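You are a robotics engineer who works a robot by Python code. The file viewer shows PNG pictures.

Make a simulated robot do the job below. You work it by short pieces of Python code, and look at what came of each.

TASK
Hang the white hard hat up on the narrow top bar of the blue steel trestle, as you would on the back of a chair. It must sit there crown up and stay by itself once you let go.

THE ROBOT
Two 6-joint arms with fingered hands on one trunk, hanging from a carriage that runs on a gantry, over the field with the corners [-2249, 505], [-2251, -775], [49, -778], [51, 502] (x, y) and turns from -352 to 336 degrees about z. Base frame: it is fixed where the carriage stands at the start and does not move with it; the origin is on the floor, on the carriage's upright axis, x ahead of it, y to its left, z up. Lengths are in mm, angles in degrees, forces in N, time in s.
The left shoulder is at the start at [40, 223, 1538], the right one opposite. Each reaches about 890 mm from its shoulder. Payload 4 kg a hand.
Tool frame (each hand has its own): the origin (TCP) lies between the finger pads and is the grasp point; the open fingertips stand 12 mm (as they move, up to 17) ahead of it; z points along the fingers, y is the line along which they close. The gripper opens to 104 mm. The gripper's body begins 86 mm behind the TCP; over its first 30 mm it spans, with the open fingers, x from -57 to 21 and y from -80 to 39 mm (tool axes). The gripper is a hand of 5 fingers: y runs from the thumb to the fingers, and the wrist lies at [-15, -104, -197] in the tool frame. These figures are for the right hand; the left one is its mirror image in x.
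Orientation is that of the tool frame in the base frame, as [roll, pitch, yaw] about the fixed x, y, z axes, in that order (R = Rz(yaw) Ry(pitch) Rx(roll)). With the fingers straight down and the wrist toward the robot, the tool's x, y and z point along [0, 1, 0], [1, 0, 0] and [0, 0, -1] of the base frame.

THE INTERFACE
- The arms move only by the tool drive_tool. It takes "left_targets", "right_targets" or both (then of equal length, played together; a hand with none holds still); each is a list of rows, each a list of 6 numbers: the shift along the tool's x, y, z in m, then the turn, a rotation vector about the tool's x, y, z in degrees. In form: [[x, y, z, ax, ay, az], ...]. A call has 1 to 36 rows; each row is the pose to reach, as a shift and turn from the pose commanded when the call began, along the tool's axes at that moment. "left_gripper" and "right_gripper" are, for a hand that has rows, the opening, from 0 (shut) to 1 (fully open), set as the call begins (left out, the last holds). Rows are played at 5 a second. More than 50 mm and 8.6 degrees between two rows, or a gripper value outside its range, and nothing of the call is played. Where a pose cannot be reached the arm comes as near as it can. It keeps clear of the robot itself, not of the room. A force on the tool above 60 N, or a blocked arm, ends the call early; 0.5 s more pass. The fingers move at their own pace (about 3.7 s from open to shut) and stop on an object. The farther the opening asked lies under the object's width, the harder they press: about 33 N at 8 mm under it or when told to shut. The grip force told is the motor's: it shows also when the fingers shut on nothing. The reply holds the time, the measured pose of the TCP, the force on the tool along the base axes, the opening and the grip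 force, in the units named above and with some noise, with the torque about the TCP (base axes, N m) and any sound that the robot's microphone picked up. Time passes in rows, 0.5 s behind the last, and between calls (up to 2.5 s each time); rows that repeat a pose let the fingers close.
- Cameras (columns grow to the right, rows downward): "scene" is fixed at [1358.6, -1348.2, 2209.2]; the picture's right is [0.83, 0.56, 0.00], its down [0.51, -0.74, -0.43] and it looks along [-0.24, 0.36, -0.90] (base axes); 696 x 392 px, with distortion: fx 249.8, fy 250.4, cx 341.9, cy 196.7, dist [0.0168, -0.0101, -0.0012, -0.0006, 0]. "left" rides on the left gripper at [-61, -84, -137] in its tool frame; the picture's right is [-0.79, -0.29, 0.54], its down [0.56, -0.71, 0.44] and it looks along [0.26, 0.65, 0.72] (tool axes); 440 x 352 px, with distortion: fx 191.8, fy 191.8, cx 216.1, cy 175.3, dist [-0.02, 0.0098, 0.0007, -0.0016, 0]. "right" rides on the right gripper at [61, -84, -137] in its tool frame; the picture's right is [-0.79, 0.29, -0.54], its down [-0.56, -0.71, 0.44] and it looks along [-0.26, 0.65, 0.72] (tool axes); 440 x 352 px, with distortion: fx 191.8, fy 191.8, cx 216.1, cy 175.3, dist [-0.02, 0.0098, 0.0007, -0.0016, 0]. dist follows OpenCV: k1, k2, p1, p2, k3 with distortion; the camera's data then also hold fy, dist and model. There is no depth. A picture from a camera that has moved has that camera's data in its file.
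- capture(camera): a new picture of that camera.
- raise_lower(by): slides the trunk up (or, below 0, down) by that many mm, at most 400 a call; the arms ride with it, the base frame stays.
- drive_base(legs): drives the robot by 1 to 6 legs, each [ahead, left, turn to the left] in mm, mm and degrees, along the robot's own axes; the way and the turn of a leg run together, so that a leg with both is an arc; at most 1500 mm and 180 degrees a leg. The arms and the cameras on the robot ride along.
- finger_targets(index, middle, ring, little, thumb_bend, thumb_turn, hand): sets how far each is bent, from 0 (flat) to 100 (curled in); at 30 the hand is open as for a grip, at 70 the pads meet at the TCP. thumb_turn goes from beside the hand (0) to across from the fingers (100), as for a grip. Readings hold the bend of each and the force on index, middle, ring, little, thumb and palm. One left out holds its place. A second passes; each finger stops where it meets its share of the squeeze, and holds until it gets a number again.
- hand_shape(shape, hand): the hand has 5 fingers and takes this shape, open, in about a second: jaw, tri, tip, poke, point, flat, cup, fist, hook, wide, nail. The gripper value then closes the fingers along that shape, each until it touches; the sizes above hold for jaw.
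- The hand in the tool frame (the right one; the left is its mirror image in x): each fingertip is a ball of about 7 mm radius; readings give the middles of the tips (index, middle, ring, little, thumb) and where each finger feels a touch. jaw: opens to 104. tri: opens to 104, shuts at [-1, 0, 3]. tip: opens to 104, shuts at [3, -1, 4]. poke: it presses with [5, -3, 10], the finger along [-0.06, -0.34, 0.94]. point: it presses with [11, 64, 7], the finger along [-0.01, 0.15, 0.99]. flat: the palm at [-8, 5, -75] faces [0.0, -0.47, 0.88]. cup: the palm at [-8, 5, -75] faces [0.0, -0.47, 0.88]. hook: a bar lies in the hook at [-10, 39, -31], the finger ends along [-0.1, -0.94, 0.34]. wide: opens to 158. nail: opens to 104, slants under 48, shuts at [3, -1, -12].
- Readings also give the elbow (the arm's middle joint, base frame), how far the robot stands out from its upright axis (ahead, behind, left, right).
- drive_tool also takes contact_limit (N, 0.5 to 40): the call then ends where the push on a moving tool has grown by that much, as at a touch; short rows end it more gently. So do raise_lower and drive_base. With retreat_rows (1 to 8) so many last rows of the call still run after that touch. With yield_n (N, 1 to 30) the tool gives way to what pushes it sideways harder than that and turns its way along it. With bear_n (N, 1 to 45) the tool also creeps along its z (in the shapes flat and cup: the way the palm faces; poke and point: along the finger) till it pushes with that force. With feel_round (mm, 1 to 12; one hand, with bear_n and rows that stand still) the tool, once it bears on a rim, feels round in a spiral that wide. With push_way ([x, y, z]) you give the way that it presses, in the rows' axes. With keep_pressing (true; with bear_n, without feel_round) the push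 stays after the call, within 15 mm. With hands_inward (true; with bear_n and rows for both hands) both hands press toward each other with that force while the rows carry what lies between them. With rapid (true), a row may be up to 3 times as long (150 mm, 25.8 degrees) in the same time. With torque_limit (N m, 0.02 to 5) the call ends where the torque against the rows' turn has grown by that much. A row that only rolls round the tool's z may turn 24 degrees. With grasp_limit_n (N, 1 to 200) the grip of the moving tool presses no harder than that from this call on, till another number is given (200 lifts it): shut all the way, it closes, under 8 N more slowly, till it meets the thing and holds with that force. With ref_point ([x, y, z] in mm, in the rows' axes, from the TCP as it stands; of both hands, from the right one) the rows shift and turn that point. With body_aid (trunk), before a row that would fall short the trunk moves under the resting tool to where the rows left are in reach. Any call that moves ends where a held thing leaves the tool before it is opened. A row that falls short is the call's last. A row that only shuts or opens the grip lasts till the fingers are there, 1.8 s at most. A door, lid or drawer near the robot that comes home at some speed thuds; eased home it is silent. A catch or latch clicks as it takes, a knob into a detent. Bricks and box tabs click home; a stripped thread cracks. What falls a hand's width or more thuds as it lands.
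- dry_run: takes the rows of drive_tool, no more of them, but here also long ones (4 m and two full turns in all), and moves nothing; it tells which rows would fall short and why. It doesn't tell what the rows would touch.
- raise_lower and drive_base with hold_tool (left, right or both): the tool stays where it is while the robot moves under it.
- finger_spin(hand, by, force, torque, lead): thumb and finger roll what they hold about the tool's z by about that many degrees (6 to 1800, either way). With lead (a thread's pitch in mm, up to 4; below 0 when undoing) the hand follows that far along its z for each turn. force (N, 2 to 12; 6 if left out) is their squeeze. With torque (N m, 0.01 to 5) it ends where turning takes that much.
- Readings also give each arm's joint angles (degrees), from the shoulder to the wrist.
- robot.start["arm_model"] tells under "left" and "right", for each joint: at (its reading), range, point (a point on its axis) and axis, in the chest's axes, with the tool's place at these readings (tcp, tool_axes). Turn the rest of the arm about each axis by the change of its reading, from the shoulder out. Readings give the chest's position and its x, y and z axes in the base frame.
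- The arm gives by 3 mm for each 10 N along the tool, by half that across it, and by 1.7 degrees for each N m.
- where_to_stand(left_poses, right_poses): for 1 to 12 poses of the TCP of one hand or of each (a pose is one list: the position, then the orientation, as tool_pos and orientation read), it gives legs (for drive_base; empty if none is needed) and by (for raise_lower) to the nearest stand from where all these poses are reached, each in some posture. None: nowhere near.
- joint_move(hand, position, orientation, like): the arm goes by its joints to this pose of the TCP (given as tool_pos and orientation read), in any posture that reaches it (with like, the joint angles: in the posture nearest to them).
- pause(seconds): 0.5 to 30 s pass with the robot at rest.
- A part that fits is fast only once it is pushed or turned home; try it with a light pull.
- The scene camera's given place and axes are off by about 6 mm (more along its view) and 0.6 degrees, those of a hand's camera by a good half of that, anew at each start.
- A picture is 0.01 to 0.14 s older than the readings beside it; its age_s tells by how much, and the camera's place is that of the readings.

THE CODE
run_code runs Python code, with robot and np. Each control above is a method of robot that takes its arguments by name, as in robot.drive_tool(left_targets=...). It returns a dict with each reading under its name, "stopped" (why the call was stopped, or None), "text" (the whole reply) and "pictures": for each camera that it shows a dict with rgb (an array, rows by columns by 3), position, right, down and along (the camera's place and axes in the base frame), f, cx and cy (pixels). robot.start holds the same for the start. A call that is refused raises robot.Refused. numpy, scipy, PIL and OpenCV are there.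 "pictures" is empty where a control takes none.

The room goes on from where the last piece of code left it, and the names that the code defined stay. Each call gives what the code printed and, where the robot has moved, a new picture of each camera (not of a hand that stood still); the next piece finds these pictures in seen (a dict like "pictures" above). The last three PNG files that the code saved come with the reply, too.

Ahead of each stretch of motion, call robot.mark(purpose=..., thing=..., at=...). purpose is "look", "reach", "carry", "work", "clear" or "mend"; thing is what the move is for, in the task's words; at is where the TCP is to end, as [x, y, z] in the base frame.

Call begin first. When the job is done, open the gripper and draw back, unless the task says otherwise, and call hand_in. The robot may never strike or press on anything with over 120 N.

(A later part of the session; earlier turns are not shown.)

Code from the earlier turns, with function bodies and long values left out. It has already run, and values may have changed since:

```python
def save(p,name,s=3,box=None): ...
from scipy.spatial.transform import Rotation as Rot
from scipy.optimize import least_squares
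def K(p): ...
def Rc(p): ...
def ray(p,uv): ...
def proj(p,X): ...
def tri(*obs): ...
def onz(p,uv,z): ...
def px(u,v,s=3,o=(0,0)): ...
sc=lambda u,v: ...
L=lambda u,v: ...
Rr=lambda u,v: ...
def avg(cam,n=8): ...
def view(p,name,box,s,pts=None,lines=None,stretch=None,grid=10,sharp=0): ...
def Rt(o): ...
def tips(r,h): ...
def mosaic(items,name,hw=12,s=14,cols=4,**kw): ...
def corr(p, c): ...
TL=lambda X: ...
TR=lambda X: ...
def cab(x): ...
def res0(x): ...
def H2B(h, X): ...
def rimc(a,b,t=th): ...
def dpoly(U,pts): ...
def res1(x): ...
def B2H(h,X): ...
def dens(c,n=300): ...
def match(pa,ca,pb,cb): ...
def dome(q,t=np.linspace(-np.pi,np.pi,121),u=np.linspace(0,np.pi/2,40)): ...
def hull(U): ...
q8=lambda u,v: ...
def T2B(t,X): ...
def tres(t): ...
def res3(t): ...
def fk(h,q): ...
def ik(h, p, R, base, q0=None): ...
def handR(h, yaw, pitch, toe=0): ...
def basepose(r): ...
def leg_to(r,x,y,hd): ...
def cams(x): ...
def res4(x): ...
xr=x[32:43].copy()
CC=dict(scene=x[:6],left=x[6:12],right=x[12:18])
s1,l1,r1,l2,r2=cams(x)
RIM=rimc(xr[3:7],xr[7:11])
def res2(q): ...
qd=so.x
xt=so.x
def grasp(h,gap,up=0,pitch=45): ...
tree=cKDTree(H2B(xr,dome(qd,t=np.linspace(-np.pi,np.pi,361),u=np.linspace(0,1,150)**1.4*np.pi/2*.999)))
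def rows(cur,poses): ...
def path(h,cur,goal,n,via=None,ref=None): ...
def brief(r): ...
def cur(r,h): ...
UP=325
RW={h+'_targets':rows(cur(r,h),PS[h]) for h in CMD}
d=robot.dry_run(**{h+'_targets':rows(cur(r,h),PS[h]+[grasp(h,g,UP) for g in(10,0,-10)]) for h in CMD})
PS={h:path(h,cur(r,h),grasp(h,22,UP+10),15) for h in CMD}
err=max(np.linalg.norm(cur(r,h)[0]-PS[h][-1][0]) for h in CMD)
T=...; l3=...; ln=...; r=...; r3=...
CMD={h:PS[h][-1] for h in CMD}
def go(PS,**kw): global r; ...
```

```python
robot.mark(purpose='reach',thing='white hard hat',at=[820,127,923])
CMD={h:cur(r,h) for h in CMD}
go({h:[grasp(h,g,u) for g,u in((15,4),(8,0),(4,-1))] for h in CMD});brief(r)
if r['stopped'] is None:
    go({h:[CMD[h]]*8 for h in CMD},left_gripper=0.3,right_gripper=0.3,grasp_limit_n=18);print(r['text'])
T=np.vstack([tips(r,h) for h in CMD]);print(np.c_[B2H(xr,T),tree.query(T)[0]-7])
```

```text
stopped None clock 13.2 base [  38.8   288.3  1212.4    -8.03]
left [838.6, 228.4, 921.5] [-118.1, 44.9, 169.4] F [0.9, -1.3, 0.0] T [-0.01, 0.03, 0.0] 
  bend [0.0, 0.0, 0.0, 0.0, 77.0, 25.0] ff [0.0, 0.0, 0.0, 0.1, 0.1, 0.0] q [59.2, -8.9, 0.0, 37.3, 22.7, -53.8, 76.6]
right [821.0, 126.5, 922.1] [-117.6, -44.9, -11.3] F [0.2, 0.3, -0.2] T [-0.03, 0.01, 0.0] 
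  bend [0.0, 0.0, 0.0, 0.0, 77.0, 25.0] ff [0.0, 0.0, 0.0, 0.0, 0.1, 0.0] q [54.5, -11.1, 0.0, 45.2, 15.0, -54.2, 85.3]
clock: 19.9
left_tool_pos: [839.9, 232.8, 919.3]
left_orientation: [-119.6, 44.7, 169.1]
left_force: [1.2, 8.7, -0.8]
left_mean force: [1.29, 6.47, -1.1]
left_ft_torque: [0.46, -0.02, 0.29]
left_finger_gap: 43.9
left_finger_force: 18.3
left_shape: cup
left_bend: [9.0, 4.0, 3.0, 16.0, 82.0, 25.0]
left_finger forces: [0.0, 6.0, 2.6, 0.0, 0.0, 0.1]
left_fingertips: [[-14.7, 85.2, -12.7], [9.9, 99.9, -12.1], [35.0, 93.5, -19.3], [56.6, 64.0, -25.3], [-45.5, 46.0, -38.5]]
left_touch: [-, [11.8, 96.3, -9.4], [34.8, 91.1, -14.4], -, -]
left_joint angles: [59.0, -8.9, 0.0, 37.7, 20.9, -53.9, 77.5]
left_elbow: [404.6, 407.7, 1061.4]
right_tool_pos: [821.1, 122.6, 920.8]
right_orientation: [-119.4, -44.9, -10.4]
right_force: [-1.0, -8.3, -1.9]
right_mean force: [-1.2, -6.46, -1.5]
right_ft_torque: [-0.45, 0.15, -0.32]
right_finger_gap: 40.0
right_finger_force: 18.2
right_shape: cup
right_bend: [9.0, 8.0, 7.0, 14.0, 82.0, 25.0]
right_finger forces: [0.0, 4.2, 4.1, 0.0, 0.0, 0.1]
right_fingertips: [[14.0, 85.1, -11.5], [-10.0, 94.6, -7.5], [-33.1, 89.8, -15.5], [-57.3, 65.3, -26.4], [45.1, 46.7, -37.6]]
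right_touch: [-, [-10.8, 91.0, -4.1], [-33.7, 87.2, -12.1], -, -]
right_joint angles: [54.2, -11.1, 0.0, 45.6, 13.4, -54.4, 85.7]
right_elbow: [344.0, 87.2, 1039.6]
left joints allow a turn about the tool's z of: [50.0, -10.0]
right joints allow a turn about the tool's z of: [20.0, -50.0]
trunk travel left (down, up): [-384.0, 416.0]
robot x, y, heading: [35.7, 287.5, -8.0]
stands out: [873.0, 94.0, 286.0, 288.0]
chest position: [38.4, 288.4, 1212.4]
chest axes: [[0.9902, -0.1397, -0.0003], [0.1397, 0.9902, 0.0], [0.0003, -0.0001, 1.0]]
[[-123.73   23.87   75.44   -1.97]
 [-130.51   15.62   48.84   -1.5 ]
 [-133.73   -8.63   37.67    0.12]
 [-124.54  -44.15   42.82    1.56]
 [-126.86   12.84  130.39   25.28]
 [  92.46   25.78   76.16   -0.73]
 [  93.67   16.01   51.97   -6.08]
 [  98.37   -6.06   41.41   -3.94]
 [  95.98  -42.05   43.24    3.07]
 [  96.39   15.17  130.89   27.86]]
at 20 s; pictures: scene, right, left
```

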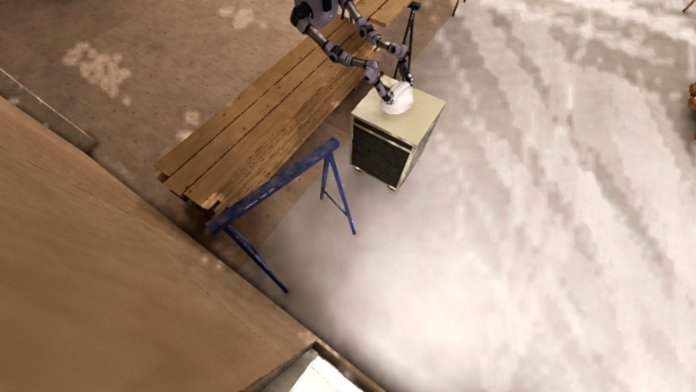

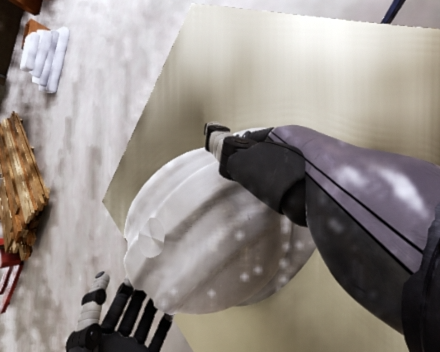

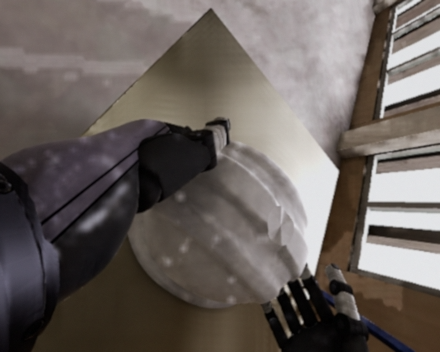

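```python
go({h:[CMD[h]]*2 for h in CMD},left_gripper=0.0,right_gripper=0.0,grasp_limit_n=30);print(r['text'])
T=np.vstack([tips(r,h) for h in CMD]);print(np.c_[B2H(xr,T),tree.query(T)[0]-7])
rg=r;G={h:corr(avg(h,3),CC[h]) for h in CMD}
view(G['left'],'l.png',(110,100,380,352),4,lines=ln[-1:],pts=T,grid=20);view(G['right'],'r.png',(60,100,330,352),4,lines=ln[-1:],pts=T,grid=20)
```

```text
clock: 27.3
left_tool_pos: [842.4, 243.7, 918.8]
left_orientation: [-122.1, 44.9, 168.1]
left_force: [3.2, 23.4, -2.5]
left_mean force: [3.11, 17.53, -1.48]
left_ft_torque: [1.23, -0.19, 0.66]
left_finger_gap: 16.2
left_finger_force: 29.2
left_shape: cup
left_bend: [23.0, 12.0, 13.0, 42.0, 82.0, 25.0]
left_finger forces: [7.1, 5.8, 5.7, 7.9, 0.1, 0.0]
left_fingertips: [[-12.0, 70.5, -4.6], [9.9, 88.7, -4.3], [33.2, 82.4, -9.9], [53.1, 44.8, -17.1], [-45.5, 46.0, -38.5]]
left_touch: [[-9.8, 69.1, -1.1], [11.8, 85.7, -1.4], [32.7, 80.9, -6.1], [50.8, 50.9, -11.9], -]
left_joint angles: [58.5, -8.6, 0.0, 38.7, 18.9, -54.2, 77.9]
left_elbow: [405.8, 409.3, 1059.3]
right_tool_pos: [819.3, 112.1, 920.0]
right_orientation: [-121.9, -45.1, -9.9]
right_force: [-3.5, -24.0, -1.4]
right_mean force: [-3.16, -17.33, -1.36]
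right_ft_torque: [-1.22, 0.33, -0.69]
right_finger_gap: 5.4
right_finger_force: 29.9
right_shape: cup
right_bend: [30.0, 17.0, 17.0, 58.0, 82.0, 25.0]
right_finger forces: [6.3, 8.0, 8.9, 2.3, 0.1, 0.0]
right_fingertips: [[10.6, 61.9, -2.1], [-10.8, 80.4, 0.8], [-33.3, 76.5, -7.3], [-48.7, 24.0, -14.0], [45.1, 46.7, -37.6]]
right_touch: [[10.3, 59.6, 2.6], [-11.2, 77.2, 4.1], [-33.6, 74.8, -3.0], [-44.6, 27.7, -8.2], -]
right_joint angles: [54.0, -10.9, 0.0, 46.3, 11.1, -54.8, 86.6]
right_elbow: [342.4, 85.7, 1039.1]
left joints allow a turn about the tool's z of: [50.0, -10.0]
right joints allow a turn about the tool's z of: [20.0, -50.0]
trunk travel left (down, up): [-384.0, 416.0]
robot x, y, heading: [35.7, 287.5, -8.0]
stands out: [867.0, 94.0, 286.0, 288.0]
chest position: [38.4, 288.4, 1212.4]
chest axes: [[0.9902, -0.1397, -0.0003], [0.1397, 0.9902, 0.0], [0.0003, 0.0, 1.0]]
[[-122.32   15.76   80.7    -3.53]
 [-131.84   11.45   54.21   -0.32]
 [-133.73  -10.88   43.65    0.62]
 [-120.73  -50.46   54.87    2.24]
 [-138.1    12.47  131.81   34.56]
 [  85.48   11.83   85.2    -6.28]
 [  92.83    9.03   57.87   -5.95]
 [  97.91  -12.17   47.29   -3.41]
 [  76.43  -57.39   70.34   -1.65]
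 [ 107.56   14.04  131.99   36.73]]
at 28 s; pictures: scene, right, left, l.png, r.png
```

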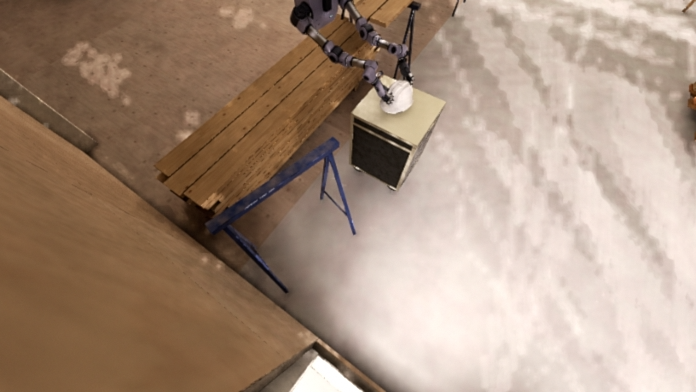

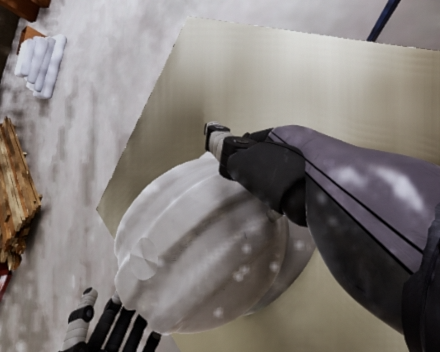

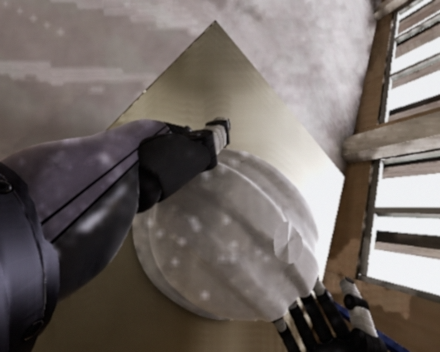

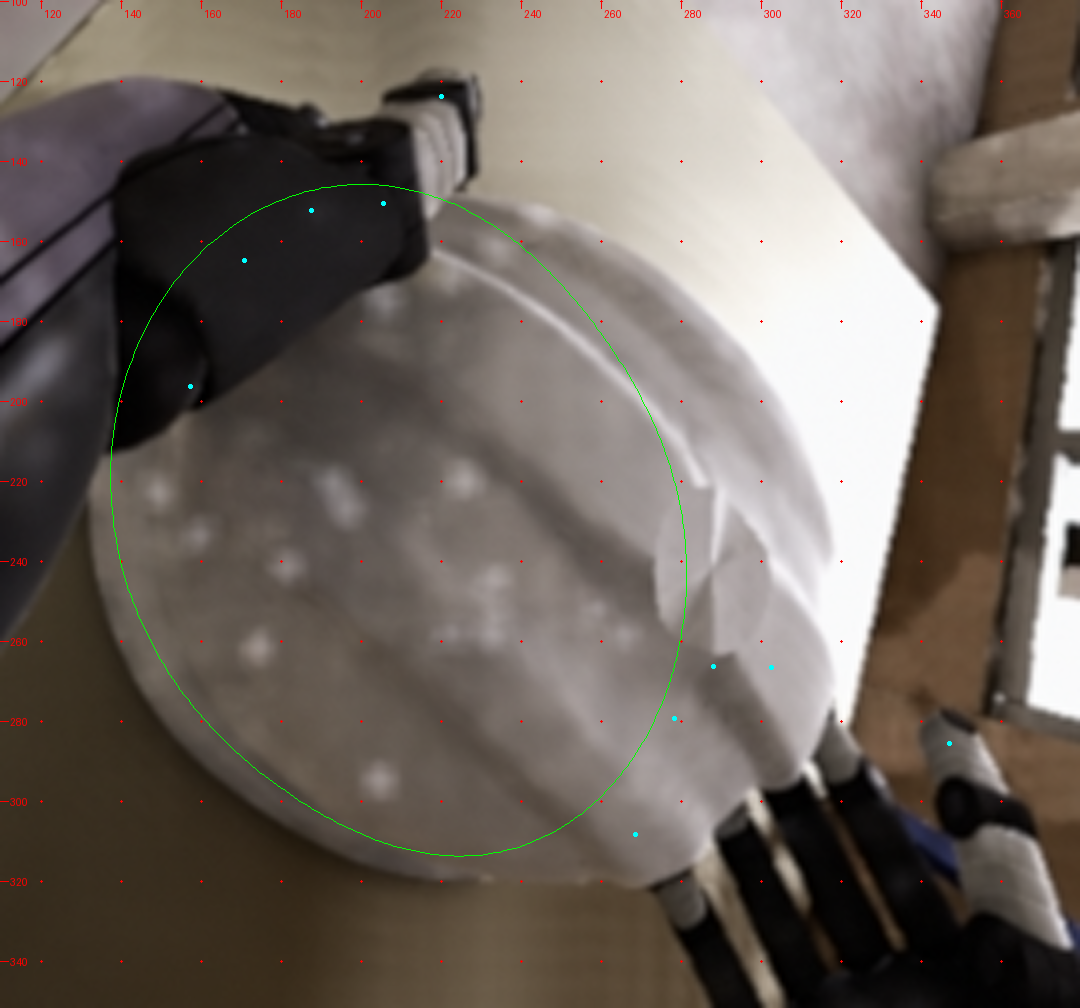

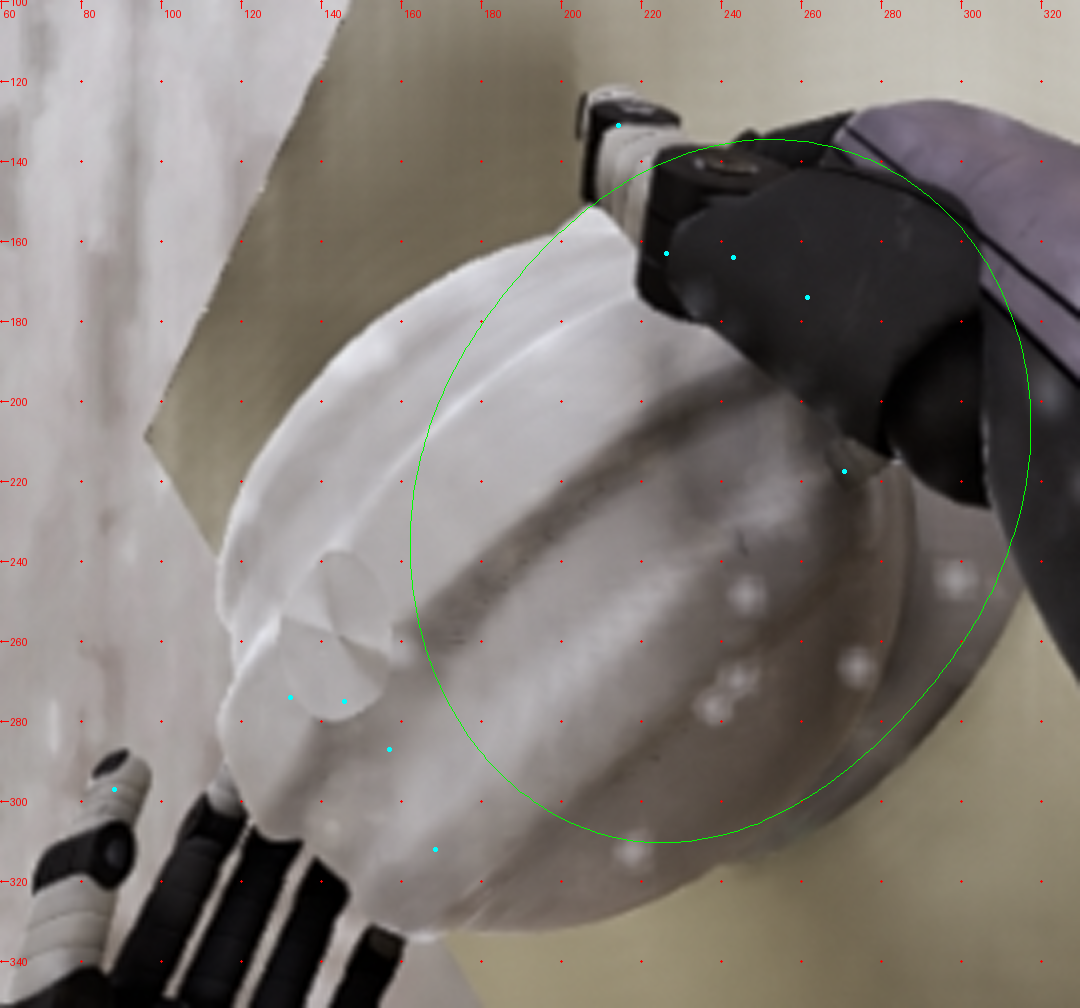

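```python
robot.mark(purpose='carry',thing='white hard hat',at=[690,-990,1205])
r=robot.raise_lower(by=355);brief(r)
for h in CMD: print(r[h+'_fingertips'])
rh=r;G2={h:corr(avg(h,3),CC[h]) for h in ('left','right','scene')}
view(G2['left'],'l.png',(110,100,380,352),4,grid=10,sharp=1);view(G2['right'],'r.png',(60,100,330,352),4,grid=10,sharp=1)
mosaic([(l3,(278,230),None),(r3,(153,236),None),(G2['left'],(288,241),None),(G2['right'],(145,258),None),(r2,(160,49),None),(G2['scene'],(405,55),None)],'m.png',hw=27,s=8,cols=3,sharp=1,stretch=(80,230))
```

```text
stopped None clock 33.2 base [  38.2   287.1  1565.9    -8.03]
left [841.7, 243.5, 1272.2] [-121.9, 45.0, 168.4] F [2.7, 23.5, -3.0] T [1.18, -0.18, 0.71] 
  bend [24.0, 12.0, 12.0, 43.0, 82.0, 25.0] ff [7.0, 5.7, 5.3, 6.8, 0.0, 0.0] q [58.4, -8.6, 0.0, 38.8, 19.0, -54.1, 77.9]
right [818.8, 111.1, 1274.3] [-121.7, -45.2, -10.1] F [-3.6, -22.9, -0.8] T [-1.16, 0.25, -0.82] 
  bend [31.0, 17.0, 17.0, 59.0, 82.0, 25.0] ff [7.1, 8.6, 8.3, 0.7, 0.0, 0.0] q [53.8, -10.8, 0.0, 46.5, 11.2, -54.7, 86.6]
[[-11.8, 70.0, -4.2], [9.9, 88.7, -4.3], [34.1, 82.8, -10.1], [53.1, 44.8, -17.1], [-45.5, 46.0, -38.5]]
[[10.4, 61.9, -1.6], [-10.8, 80.4, 0.8], [-33.3, 76.5, -7.3], [-48.7, 24.0, -14.0], [45.1, 46.7, -37.6]]
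at 34 s; pictures: scene, right, left, l.png, r.png, m.png
```

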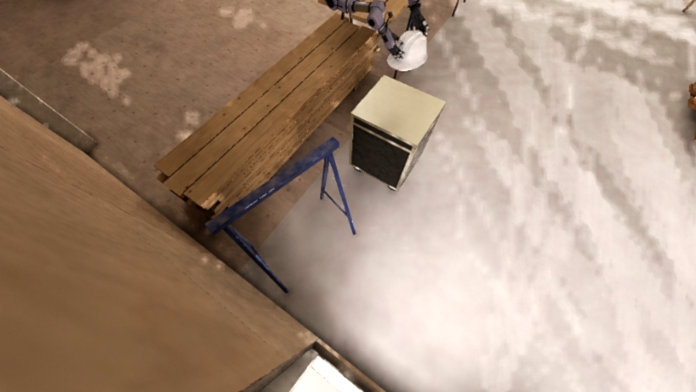

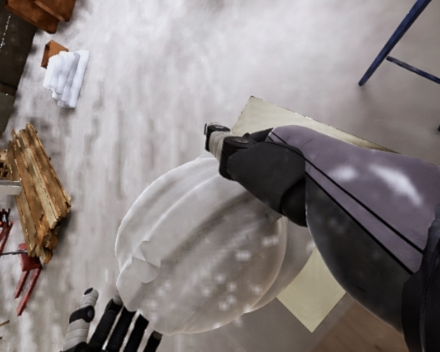

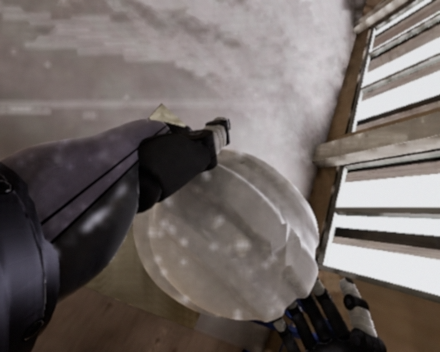

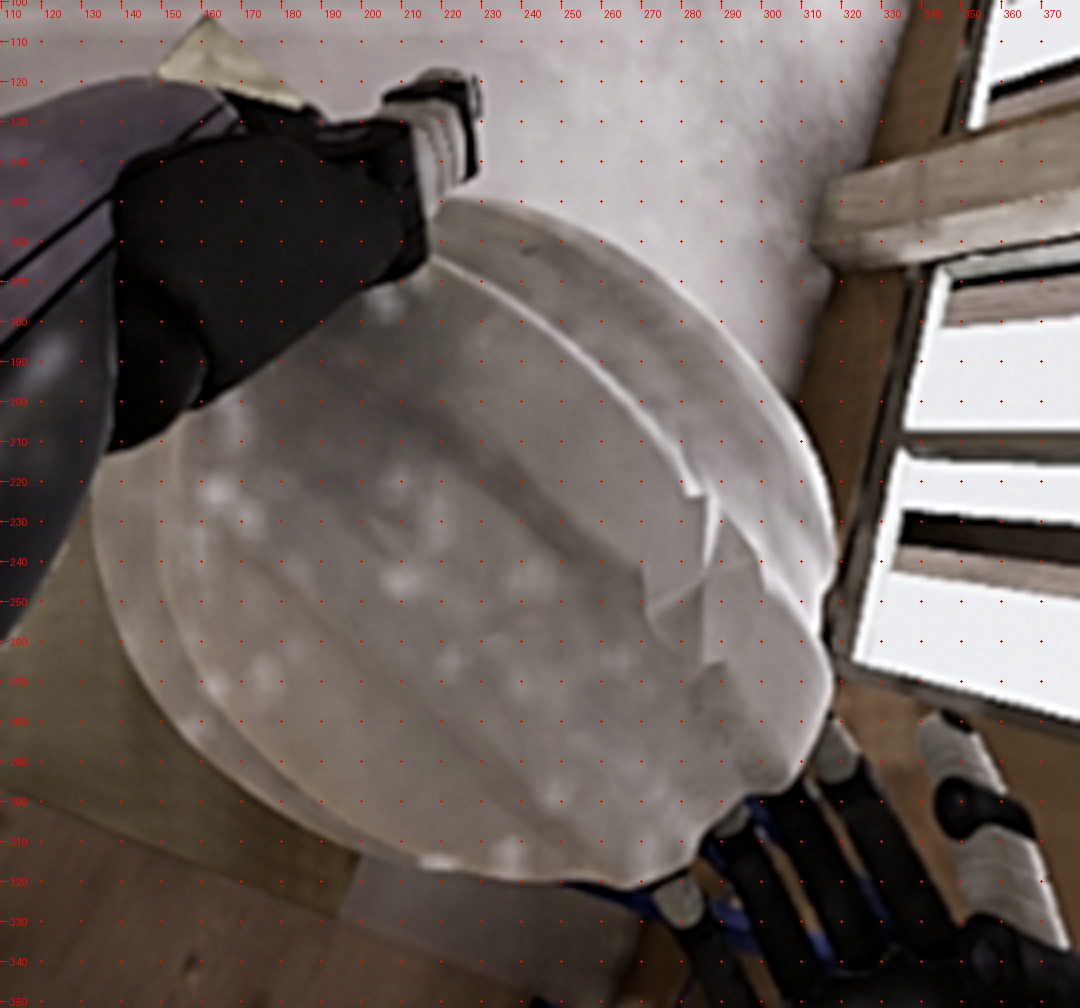

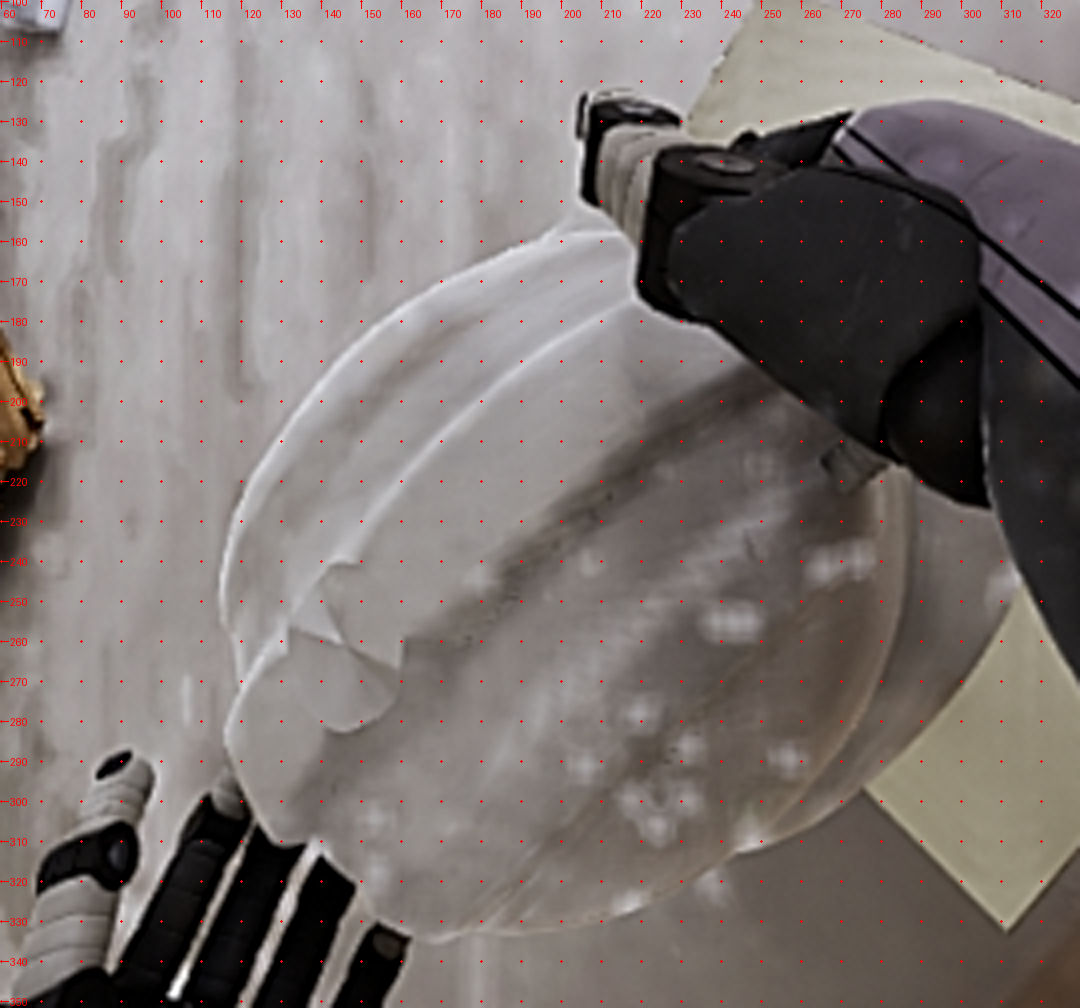

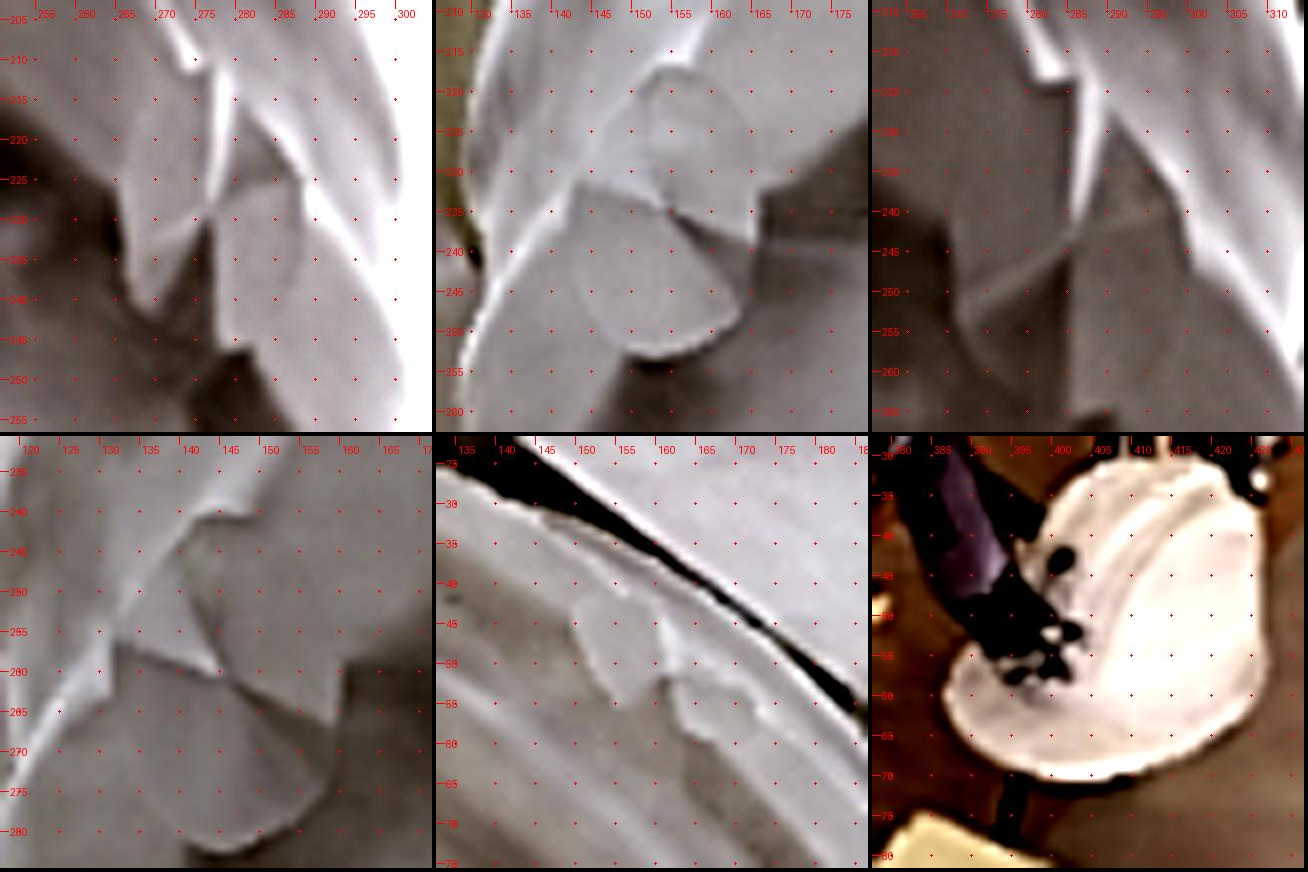

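```python
Y,e=tri((l3,(277,229)),(r3,(154.2,234.5)));TOP=B2H(xr,Y)[0];print(TOP,e,B2H(xr,tri((l3,(277,229)),(r3,(154.2,234.5)),(r2,(161.7,51)))[0]))
print(tri((G['left'],(288,240.5)),(G['right'],(145,258.5))),tri((G2['left'],(285.7,243.3)),(G2['right'],(145.7,261))))
def HP(v,X): return v[:3]+np.atleast_2d(X)@Rt(v[3:6]).T
def fitpose(v0,rims,tops):
    def f(v):
        X=HP(v,RIM);return np.concatenate([dpoly(proj(p,X),u)/.8 for p,u in rims]+[(proj(p,HP(v,TOP))[0]-u)/.6 for p,u in tops])
    so=least_squares(f,v0);print('pose',so.x,'sd',np.sqrt(np.diag(np.linalg.inv(so.jac.T@so.jac))),'rms',np.std(so.fun));return so.x
hl=[(133,222),(133.5,236),(137,250),(144,266),(155,283),(170,297),(185,307),(200,313.5)]
hr=[(315,246),(311,255),(300,272),(290,283),(276,296),(260,306.5),(246,313),(199,156)]
hs=[(386.5,60),(388,55.5),(390,66),(395,69),(403,70.7),(412,69.5),(420,66),(426,60.5)]
v1=fitpose([855,157,1170,0,0,-100],[(G2['left'],hl),(G2['right'],hr),(G2['scene'],hs)],[(G2['left'],(285.7,243.3)),(G2['right'],(145.7,261))])
mer=np.vstack([dome(qd,t=np.array([0.])),dome(qd,t=np.array([np.pi]))[::-1]])
mdl=lambda v:[HP(v,RIM),HP(v,mer),HP(v,dome(qd,u=np.array([0.])))]
view(G2['left'],'l.png',(110,100,380,352),3,grid=20,lines=mdl(v1));view(G2['right'],'r.png',(60,100,330,352),3,grid=20,lines=mdl(v1));view(G2['scene'],'s.png',(375,20,440,85),12,lines=mdl(v1))
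```

```text
[-15.96  -2.26 132.99] [array([-0.5,  0.4]), array([-0.6, -0.4])] [[-15.56  -2.09 133.32]]
(array([848.57, 178.97, 944.74]), [array([-0.9,  0.8]), array([-1. , -0.7])]) (array([ 845.81,  180.06, 1297.72]), [array([-0.7,  0.6]), array([-0.7, -0.5])])
pose [ 853.76  158.24 1165.67    3.99   -1.71 -100.05] sd [0.33 1.41 0.45 0.27 0.74 1.32] rms 0.657935018911799
at 34 s; pictures: l.png, r.png, s.png
```

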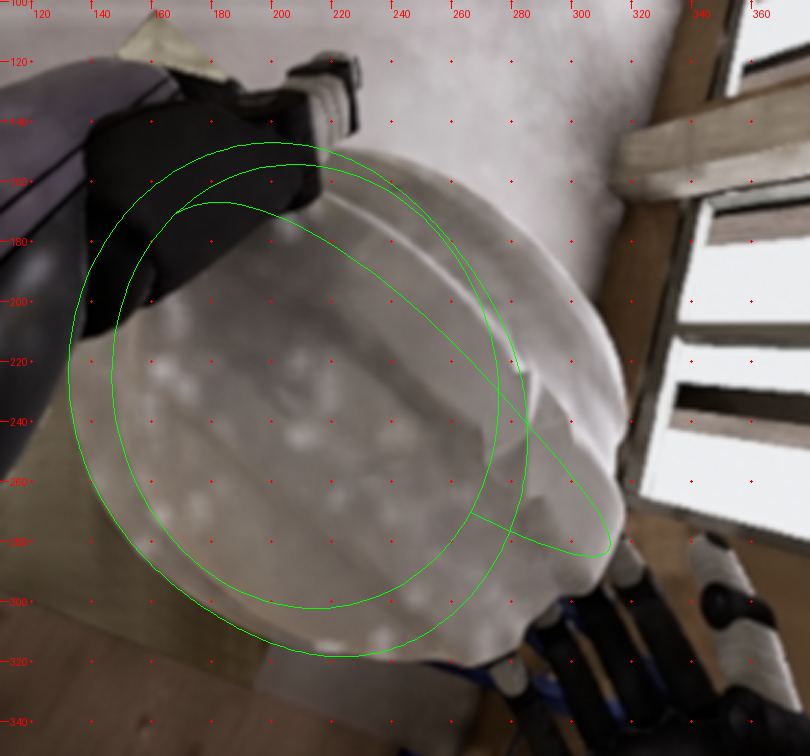

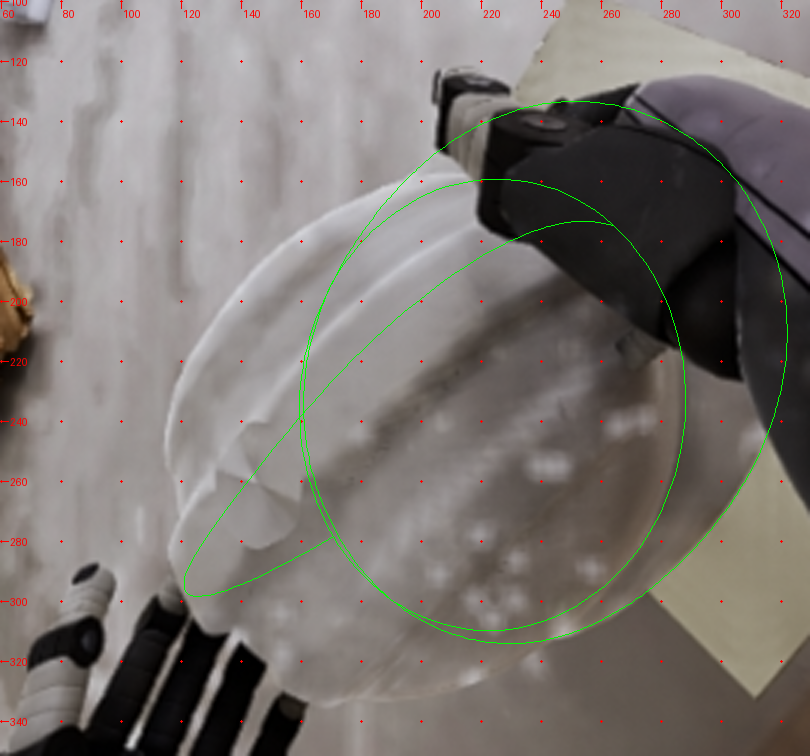

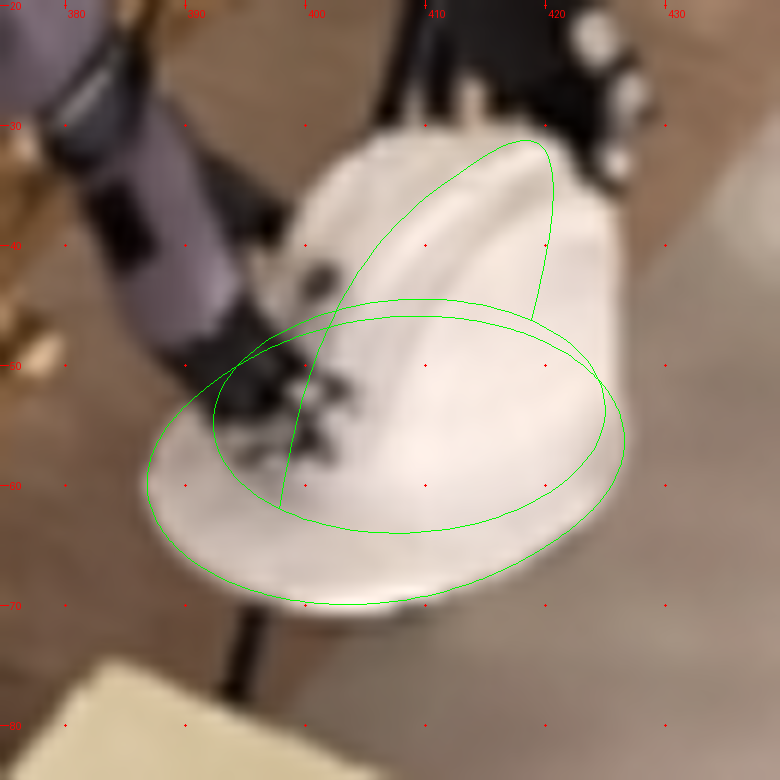

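```python
goal=T2B(xt,[0,70,xt[3]])[0];b=basepose(r);dphi=(xt[2]-90)-(-100.3)
Rz=lambda a:Rot.from_euler('z',a,degrees=True).as_matrix()
rel=Rz(dphi)@(v1[:3]-b[:3]);bt=goal[:2]-rel[:2];print(goal,bt,dphi)
at=goal+Rz(dphi)@(np.array(r['right_tool_pos'])-v1[:3])
robot.mark(purpose='carry',thing='white hard hat',at=[float(a) for a in at])
r=robot.drive_base(legs=[leg_to(r,bt[0],bt[1],b[3]+dphi)]);brief(r)
G3={h:corr(avg(h,4),CC[h]) for h in ('left','right','scene')}
b2=basepose(r);v2=np.r_[b2[:3]+Rz(b2[3]-b[3])@(v1[:3]-b[:3]),v1[3:5],v1[5]+b2[3]-b[3]];print(v2)
def barl(t):
    top,bot,lg=tres(t);return [np.linspace(top[i],top[(i+1)%4],40) for i in range(4)]+[np.linspace(bot[3],bot[0],40)]
def vis(p,ls):
    o=[]
    for l in ls:
        c=(l-p['position'])@Rc(p).T;m=c[:,2]>.45*np.linalg.norm(c,axis=1)
        if m.sum()>1:o.append(l[m])
    return o
for h in('left','right'): view(G3[h],h[0]+'.png',(0,0,440,352),3,grid=20,lines=mdl(v2)[:1]+vis(G3[h],barl(xt)),pts=HP(v2,TOP))
view(G3['scene'],'s.png',(195,105,365,250),7,lines=mdl(v2)[:1]+barl(xt)[:4])
```

```text
[ 730.51 -915.03 1092.73] [ -71.97 -720.69] -4.635018505257932
stopped None clock 61.7 base [ -67.8  -717.6  1565.9   -12.18]
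left [731.2, -820.7, 1273.5] [-121.9, 44.9, 164.2] F [5.3, 23.6, -3.1] T [1.17, -0.28, 0.67] 
  bend [24.0, 12.0, 12.0, 43.0, 82.0, 25.0] ff [7.1, 5.8, 5.4, 6.5, 0.0, 0.1] q [58.4, -8.6, 0.0, 39.0, 18.9, -54.3, 78.0]
right [700.6, -949.2, 1276.2] [-121.7, -45.2, -14.3] F [-5.0, -24.3, -0.7] T [-1.12, 0.32, -0.74] 
  bend [31.0, 17.0, 17.0, 59.0, 82.0, 25.0] ff [7.2, 8.5, 8.2, 1.5, 0.0, 0.0] q [53.9, -10.8, 0.0, 46.4, 11.2, -54.7, 86.6]
[ 736.29 -905.15 1165.67    3.99   -1.71 -104.2 ]
at 63 s; pictures: scene, right, left, l.png, r.png, s.png
```

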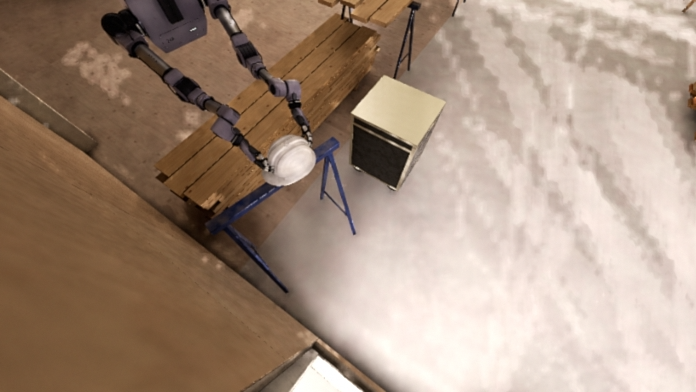

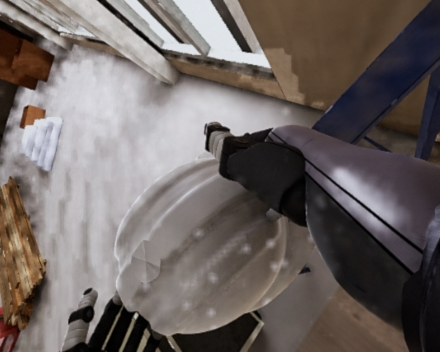

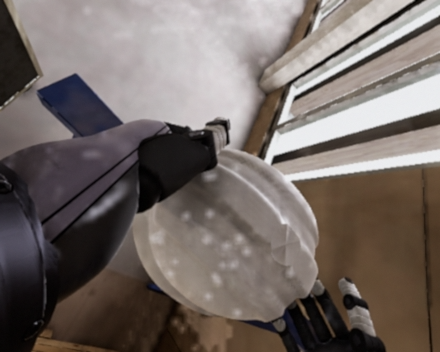

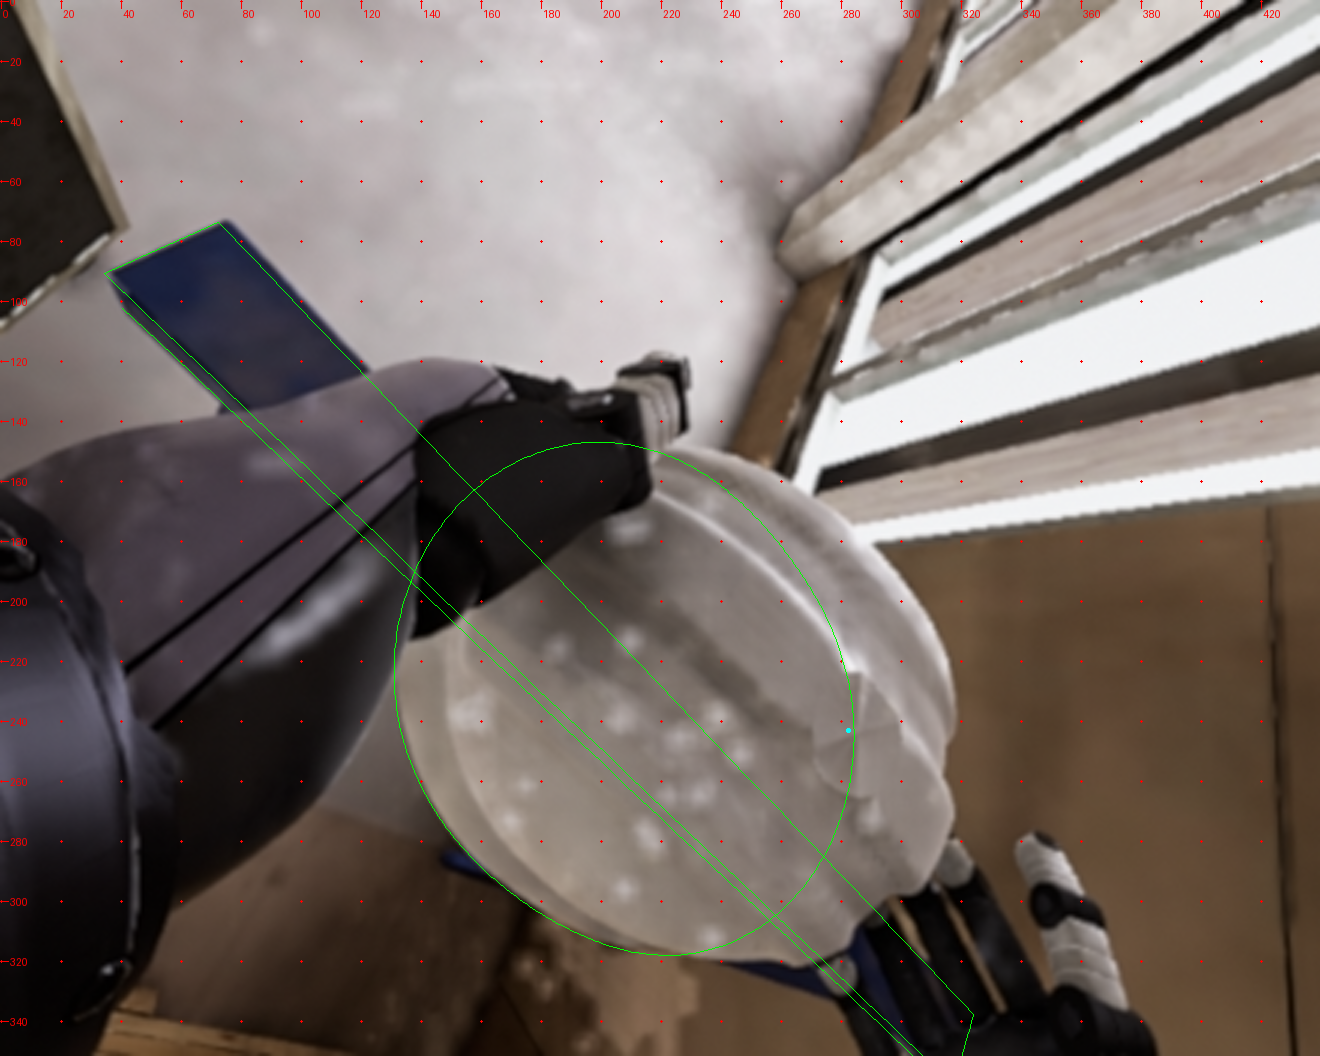

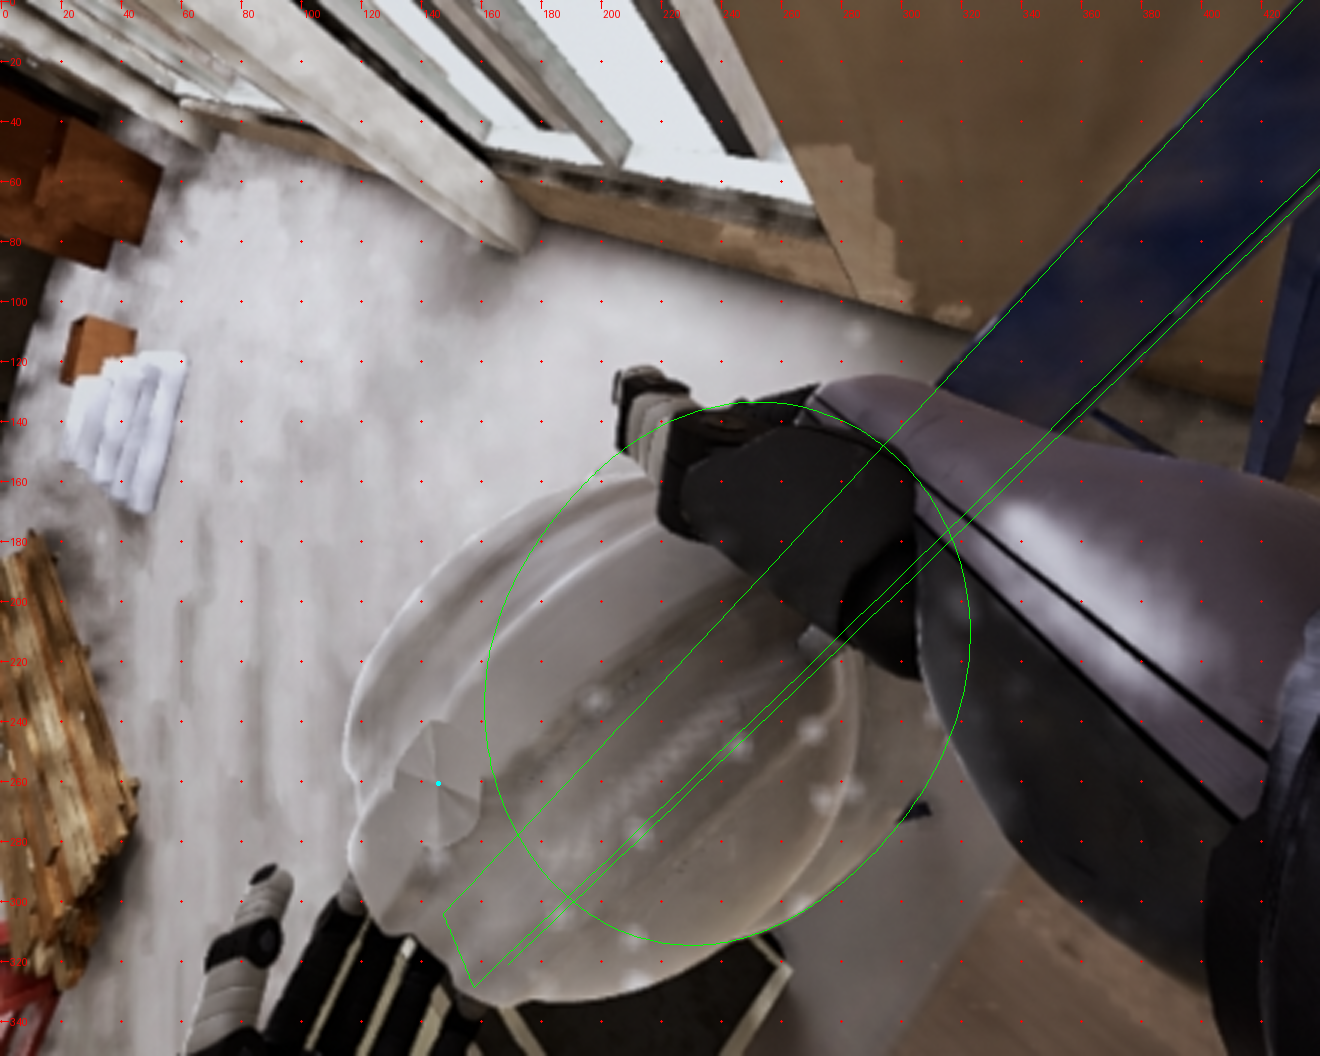

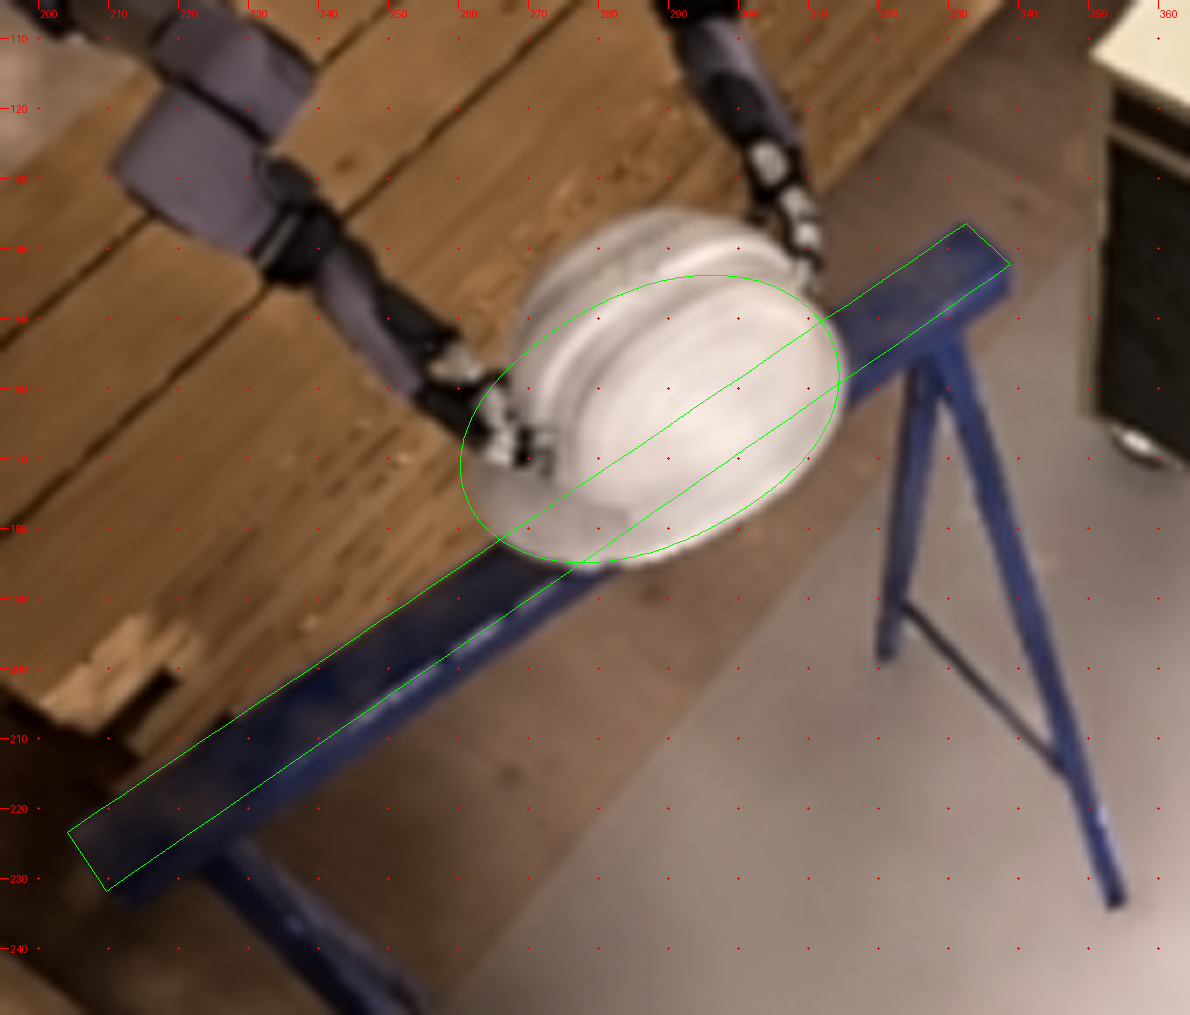

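```python
hs3=[(260.3,171),(262,177),(267,182.5),(274,185.3),(281,185.7),(290,183.5),(300,178.3),(309,170.8),(314.3,163),(315.3,157),(266,158.5)]
v2=fitpose(v2,[(G3['left'],hl),(G3['right'],hr),(G3['scene'],hs3)],[(G3['left'],(285.7,243.3)),(G3['right'],(145.7,261))])
def res5(t):
    B=barl(t);gl,gr=G3['left'],G3['right'];top=tres(t)[0]
    e=[(proj(gl,top[:2])-[(36,90.5),(75.5,72.7)]).ravel(),dpoly(proj(gl,B[1]),[(122,123)]),dpoly(proj(gl,B[4]),[(41,104),(73,135)]),
       dpoly(proj(gr,vis(gr,B[1:2])[0]),[(311,128),(369,64),(431.5,0)]),dpoly(proj(gr,vis(gr,B[4:5])[0]),[(355,144),(420,81)])]
    return np.r_[res3(t),np.concatenate(e)/.8]
so=least_squares(res5,xt);xt=so.x;print(xt,np.std(so.fun))
B2T=lambda X:(np.atleast_2d(X)-[xt[0],xt[1],xt[3]])@Rz(xt[2])
print('hat in bar frame',B2T(v2[:3]),B2T(HP(v2,TOP)))
bg=basepose(rg);Rd=Rz(b2[3]-bg[3]);CMDg=dict(CMD)
CMD={h:(b2[:3]+Rd@(CMDg[h][0]-bg[:3]),Rd@CMDg[h][1]) for h in CMDg}
def rigid(va,vb,us):
    Ra,Rb=Rt(va[3:]),Rt(vb[3:]);w=Rot.from_matrix(Rb@Ra.T).as_rotvec();o={h:[] for h in CMD}
    for u in us:
        D=Rot.from_rotvec(w*u).as_matrix()
        for h in CMD:o[h].append((va[:3]+u*(vb[:3]-va[:3])+D@(CMD[h][0]-va[:3]),D@CMD[h][1]))
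    return o
sy=B2T(v2[:3])[0,1]
v3=np.r_[T2B(xt,[0,sy,xt[3]+12])[0],0.3,-0.3,xt[2]-90];vend=v3-[0,0,20,0,0,0]
PE=rigid(v2,vend,[.5,1])
print(robot.dry_run(**{h+'_targets':rows(CMD[h],PE[h]) for h in CMD})['text'])
for h in CMD: print(CMD[h][0],ik(h,*PE[h][-1],b2,r[h+'_joint angles'])[:2])
```

```text
pose [ 737.15 -905.8  1167.32    4.31   -1.35 -104.39] sd [0.35 1.11 0.45 0.23 0.62 1.08] rms 0.7632336718300905
[ 712.95 -983.49  -15.   1095.57  794.12   58.1    36.28  482.1   760.18    4.4   677.61] 0.855172308815685
hat in bar frame [[ 3.26 81.31 71.75]] [[ -9.21 100.24 203.78]]
left hand would fall short: row 1, 2 (row 1: the arm is stretched; short by 4.0 mm and 0.0 degrees; the last pose is in reach with the trunk moved by -100.0 mm; with body_aid the robot looks for a place from which the rows are in reach)
right hand would fall short: row 2 (row 2: the arm is stretched; short by 11.0 mm and 1.0 degrees; the last pose is in reach with the trunk moved by -50.0 mm; with body_aid the robot looks for a place from which the rows are in reach)
left fingertips at the last pose, as now bent (base frame): [[788.0, -815.0, 1162.0], [784.0, -805.0, 1136.0], [763.0, -796.0, 1126.0], [723.0, -797.0, 1141.0], [793.0, -798.0, 1212.0]]
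right fingertips at the last pose, as now bent (base frame): [[740.0, -976.0, 1164.0], [734.0, -981.0, 1137.0], [712.0, -980.0, 1127.0], [674.0, -951.0, 1155.0], [738.0, -1003.0, 1209.0]]
[ 726.19 -835.35 1275.29] (array([ 64.67,  -9.12,   0.  ,  14.6 ,  25.62, -38.63,  71.28]), np.float64(17.104584267815472))
[ 700.24 -933.76 1275.29] (array([ 63.96,  -9.71,   0.  ,  14.27,  23.64, -36.31,  78.  ]), np.float64(5.067009830260789))
at 65 s; pictures: scene
```

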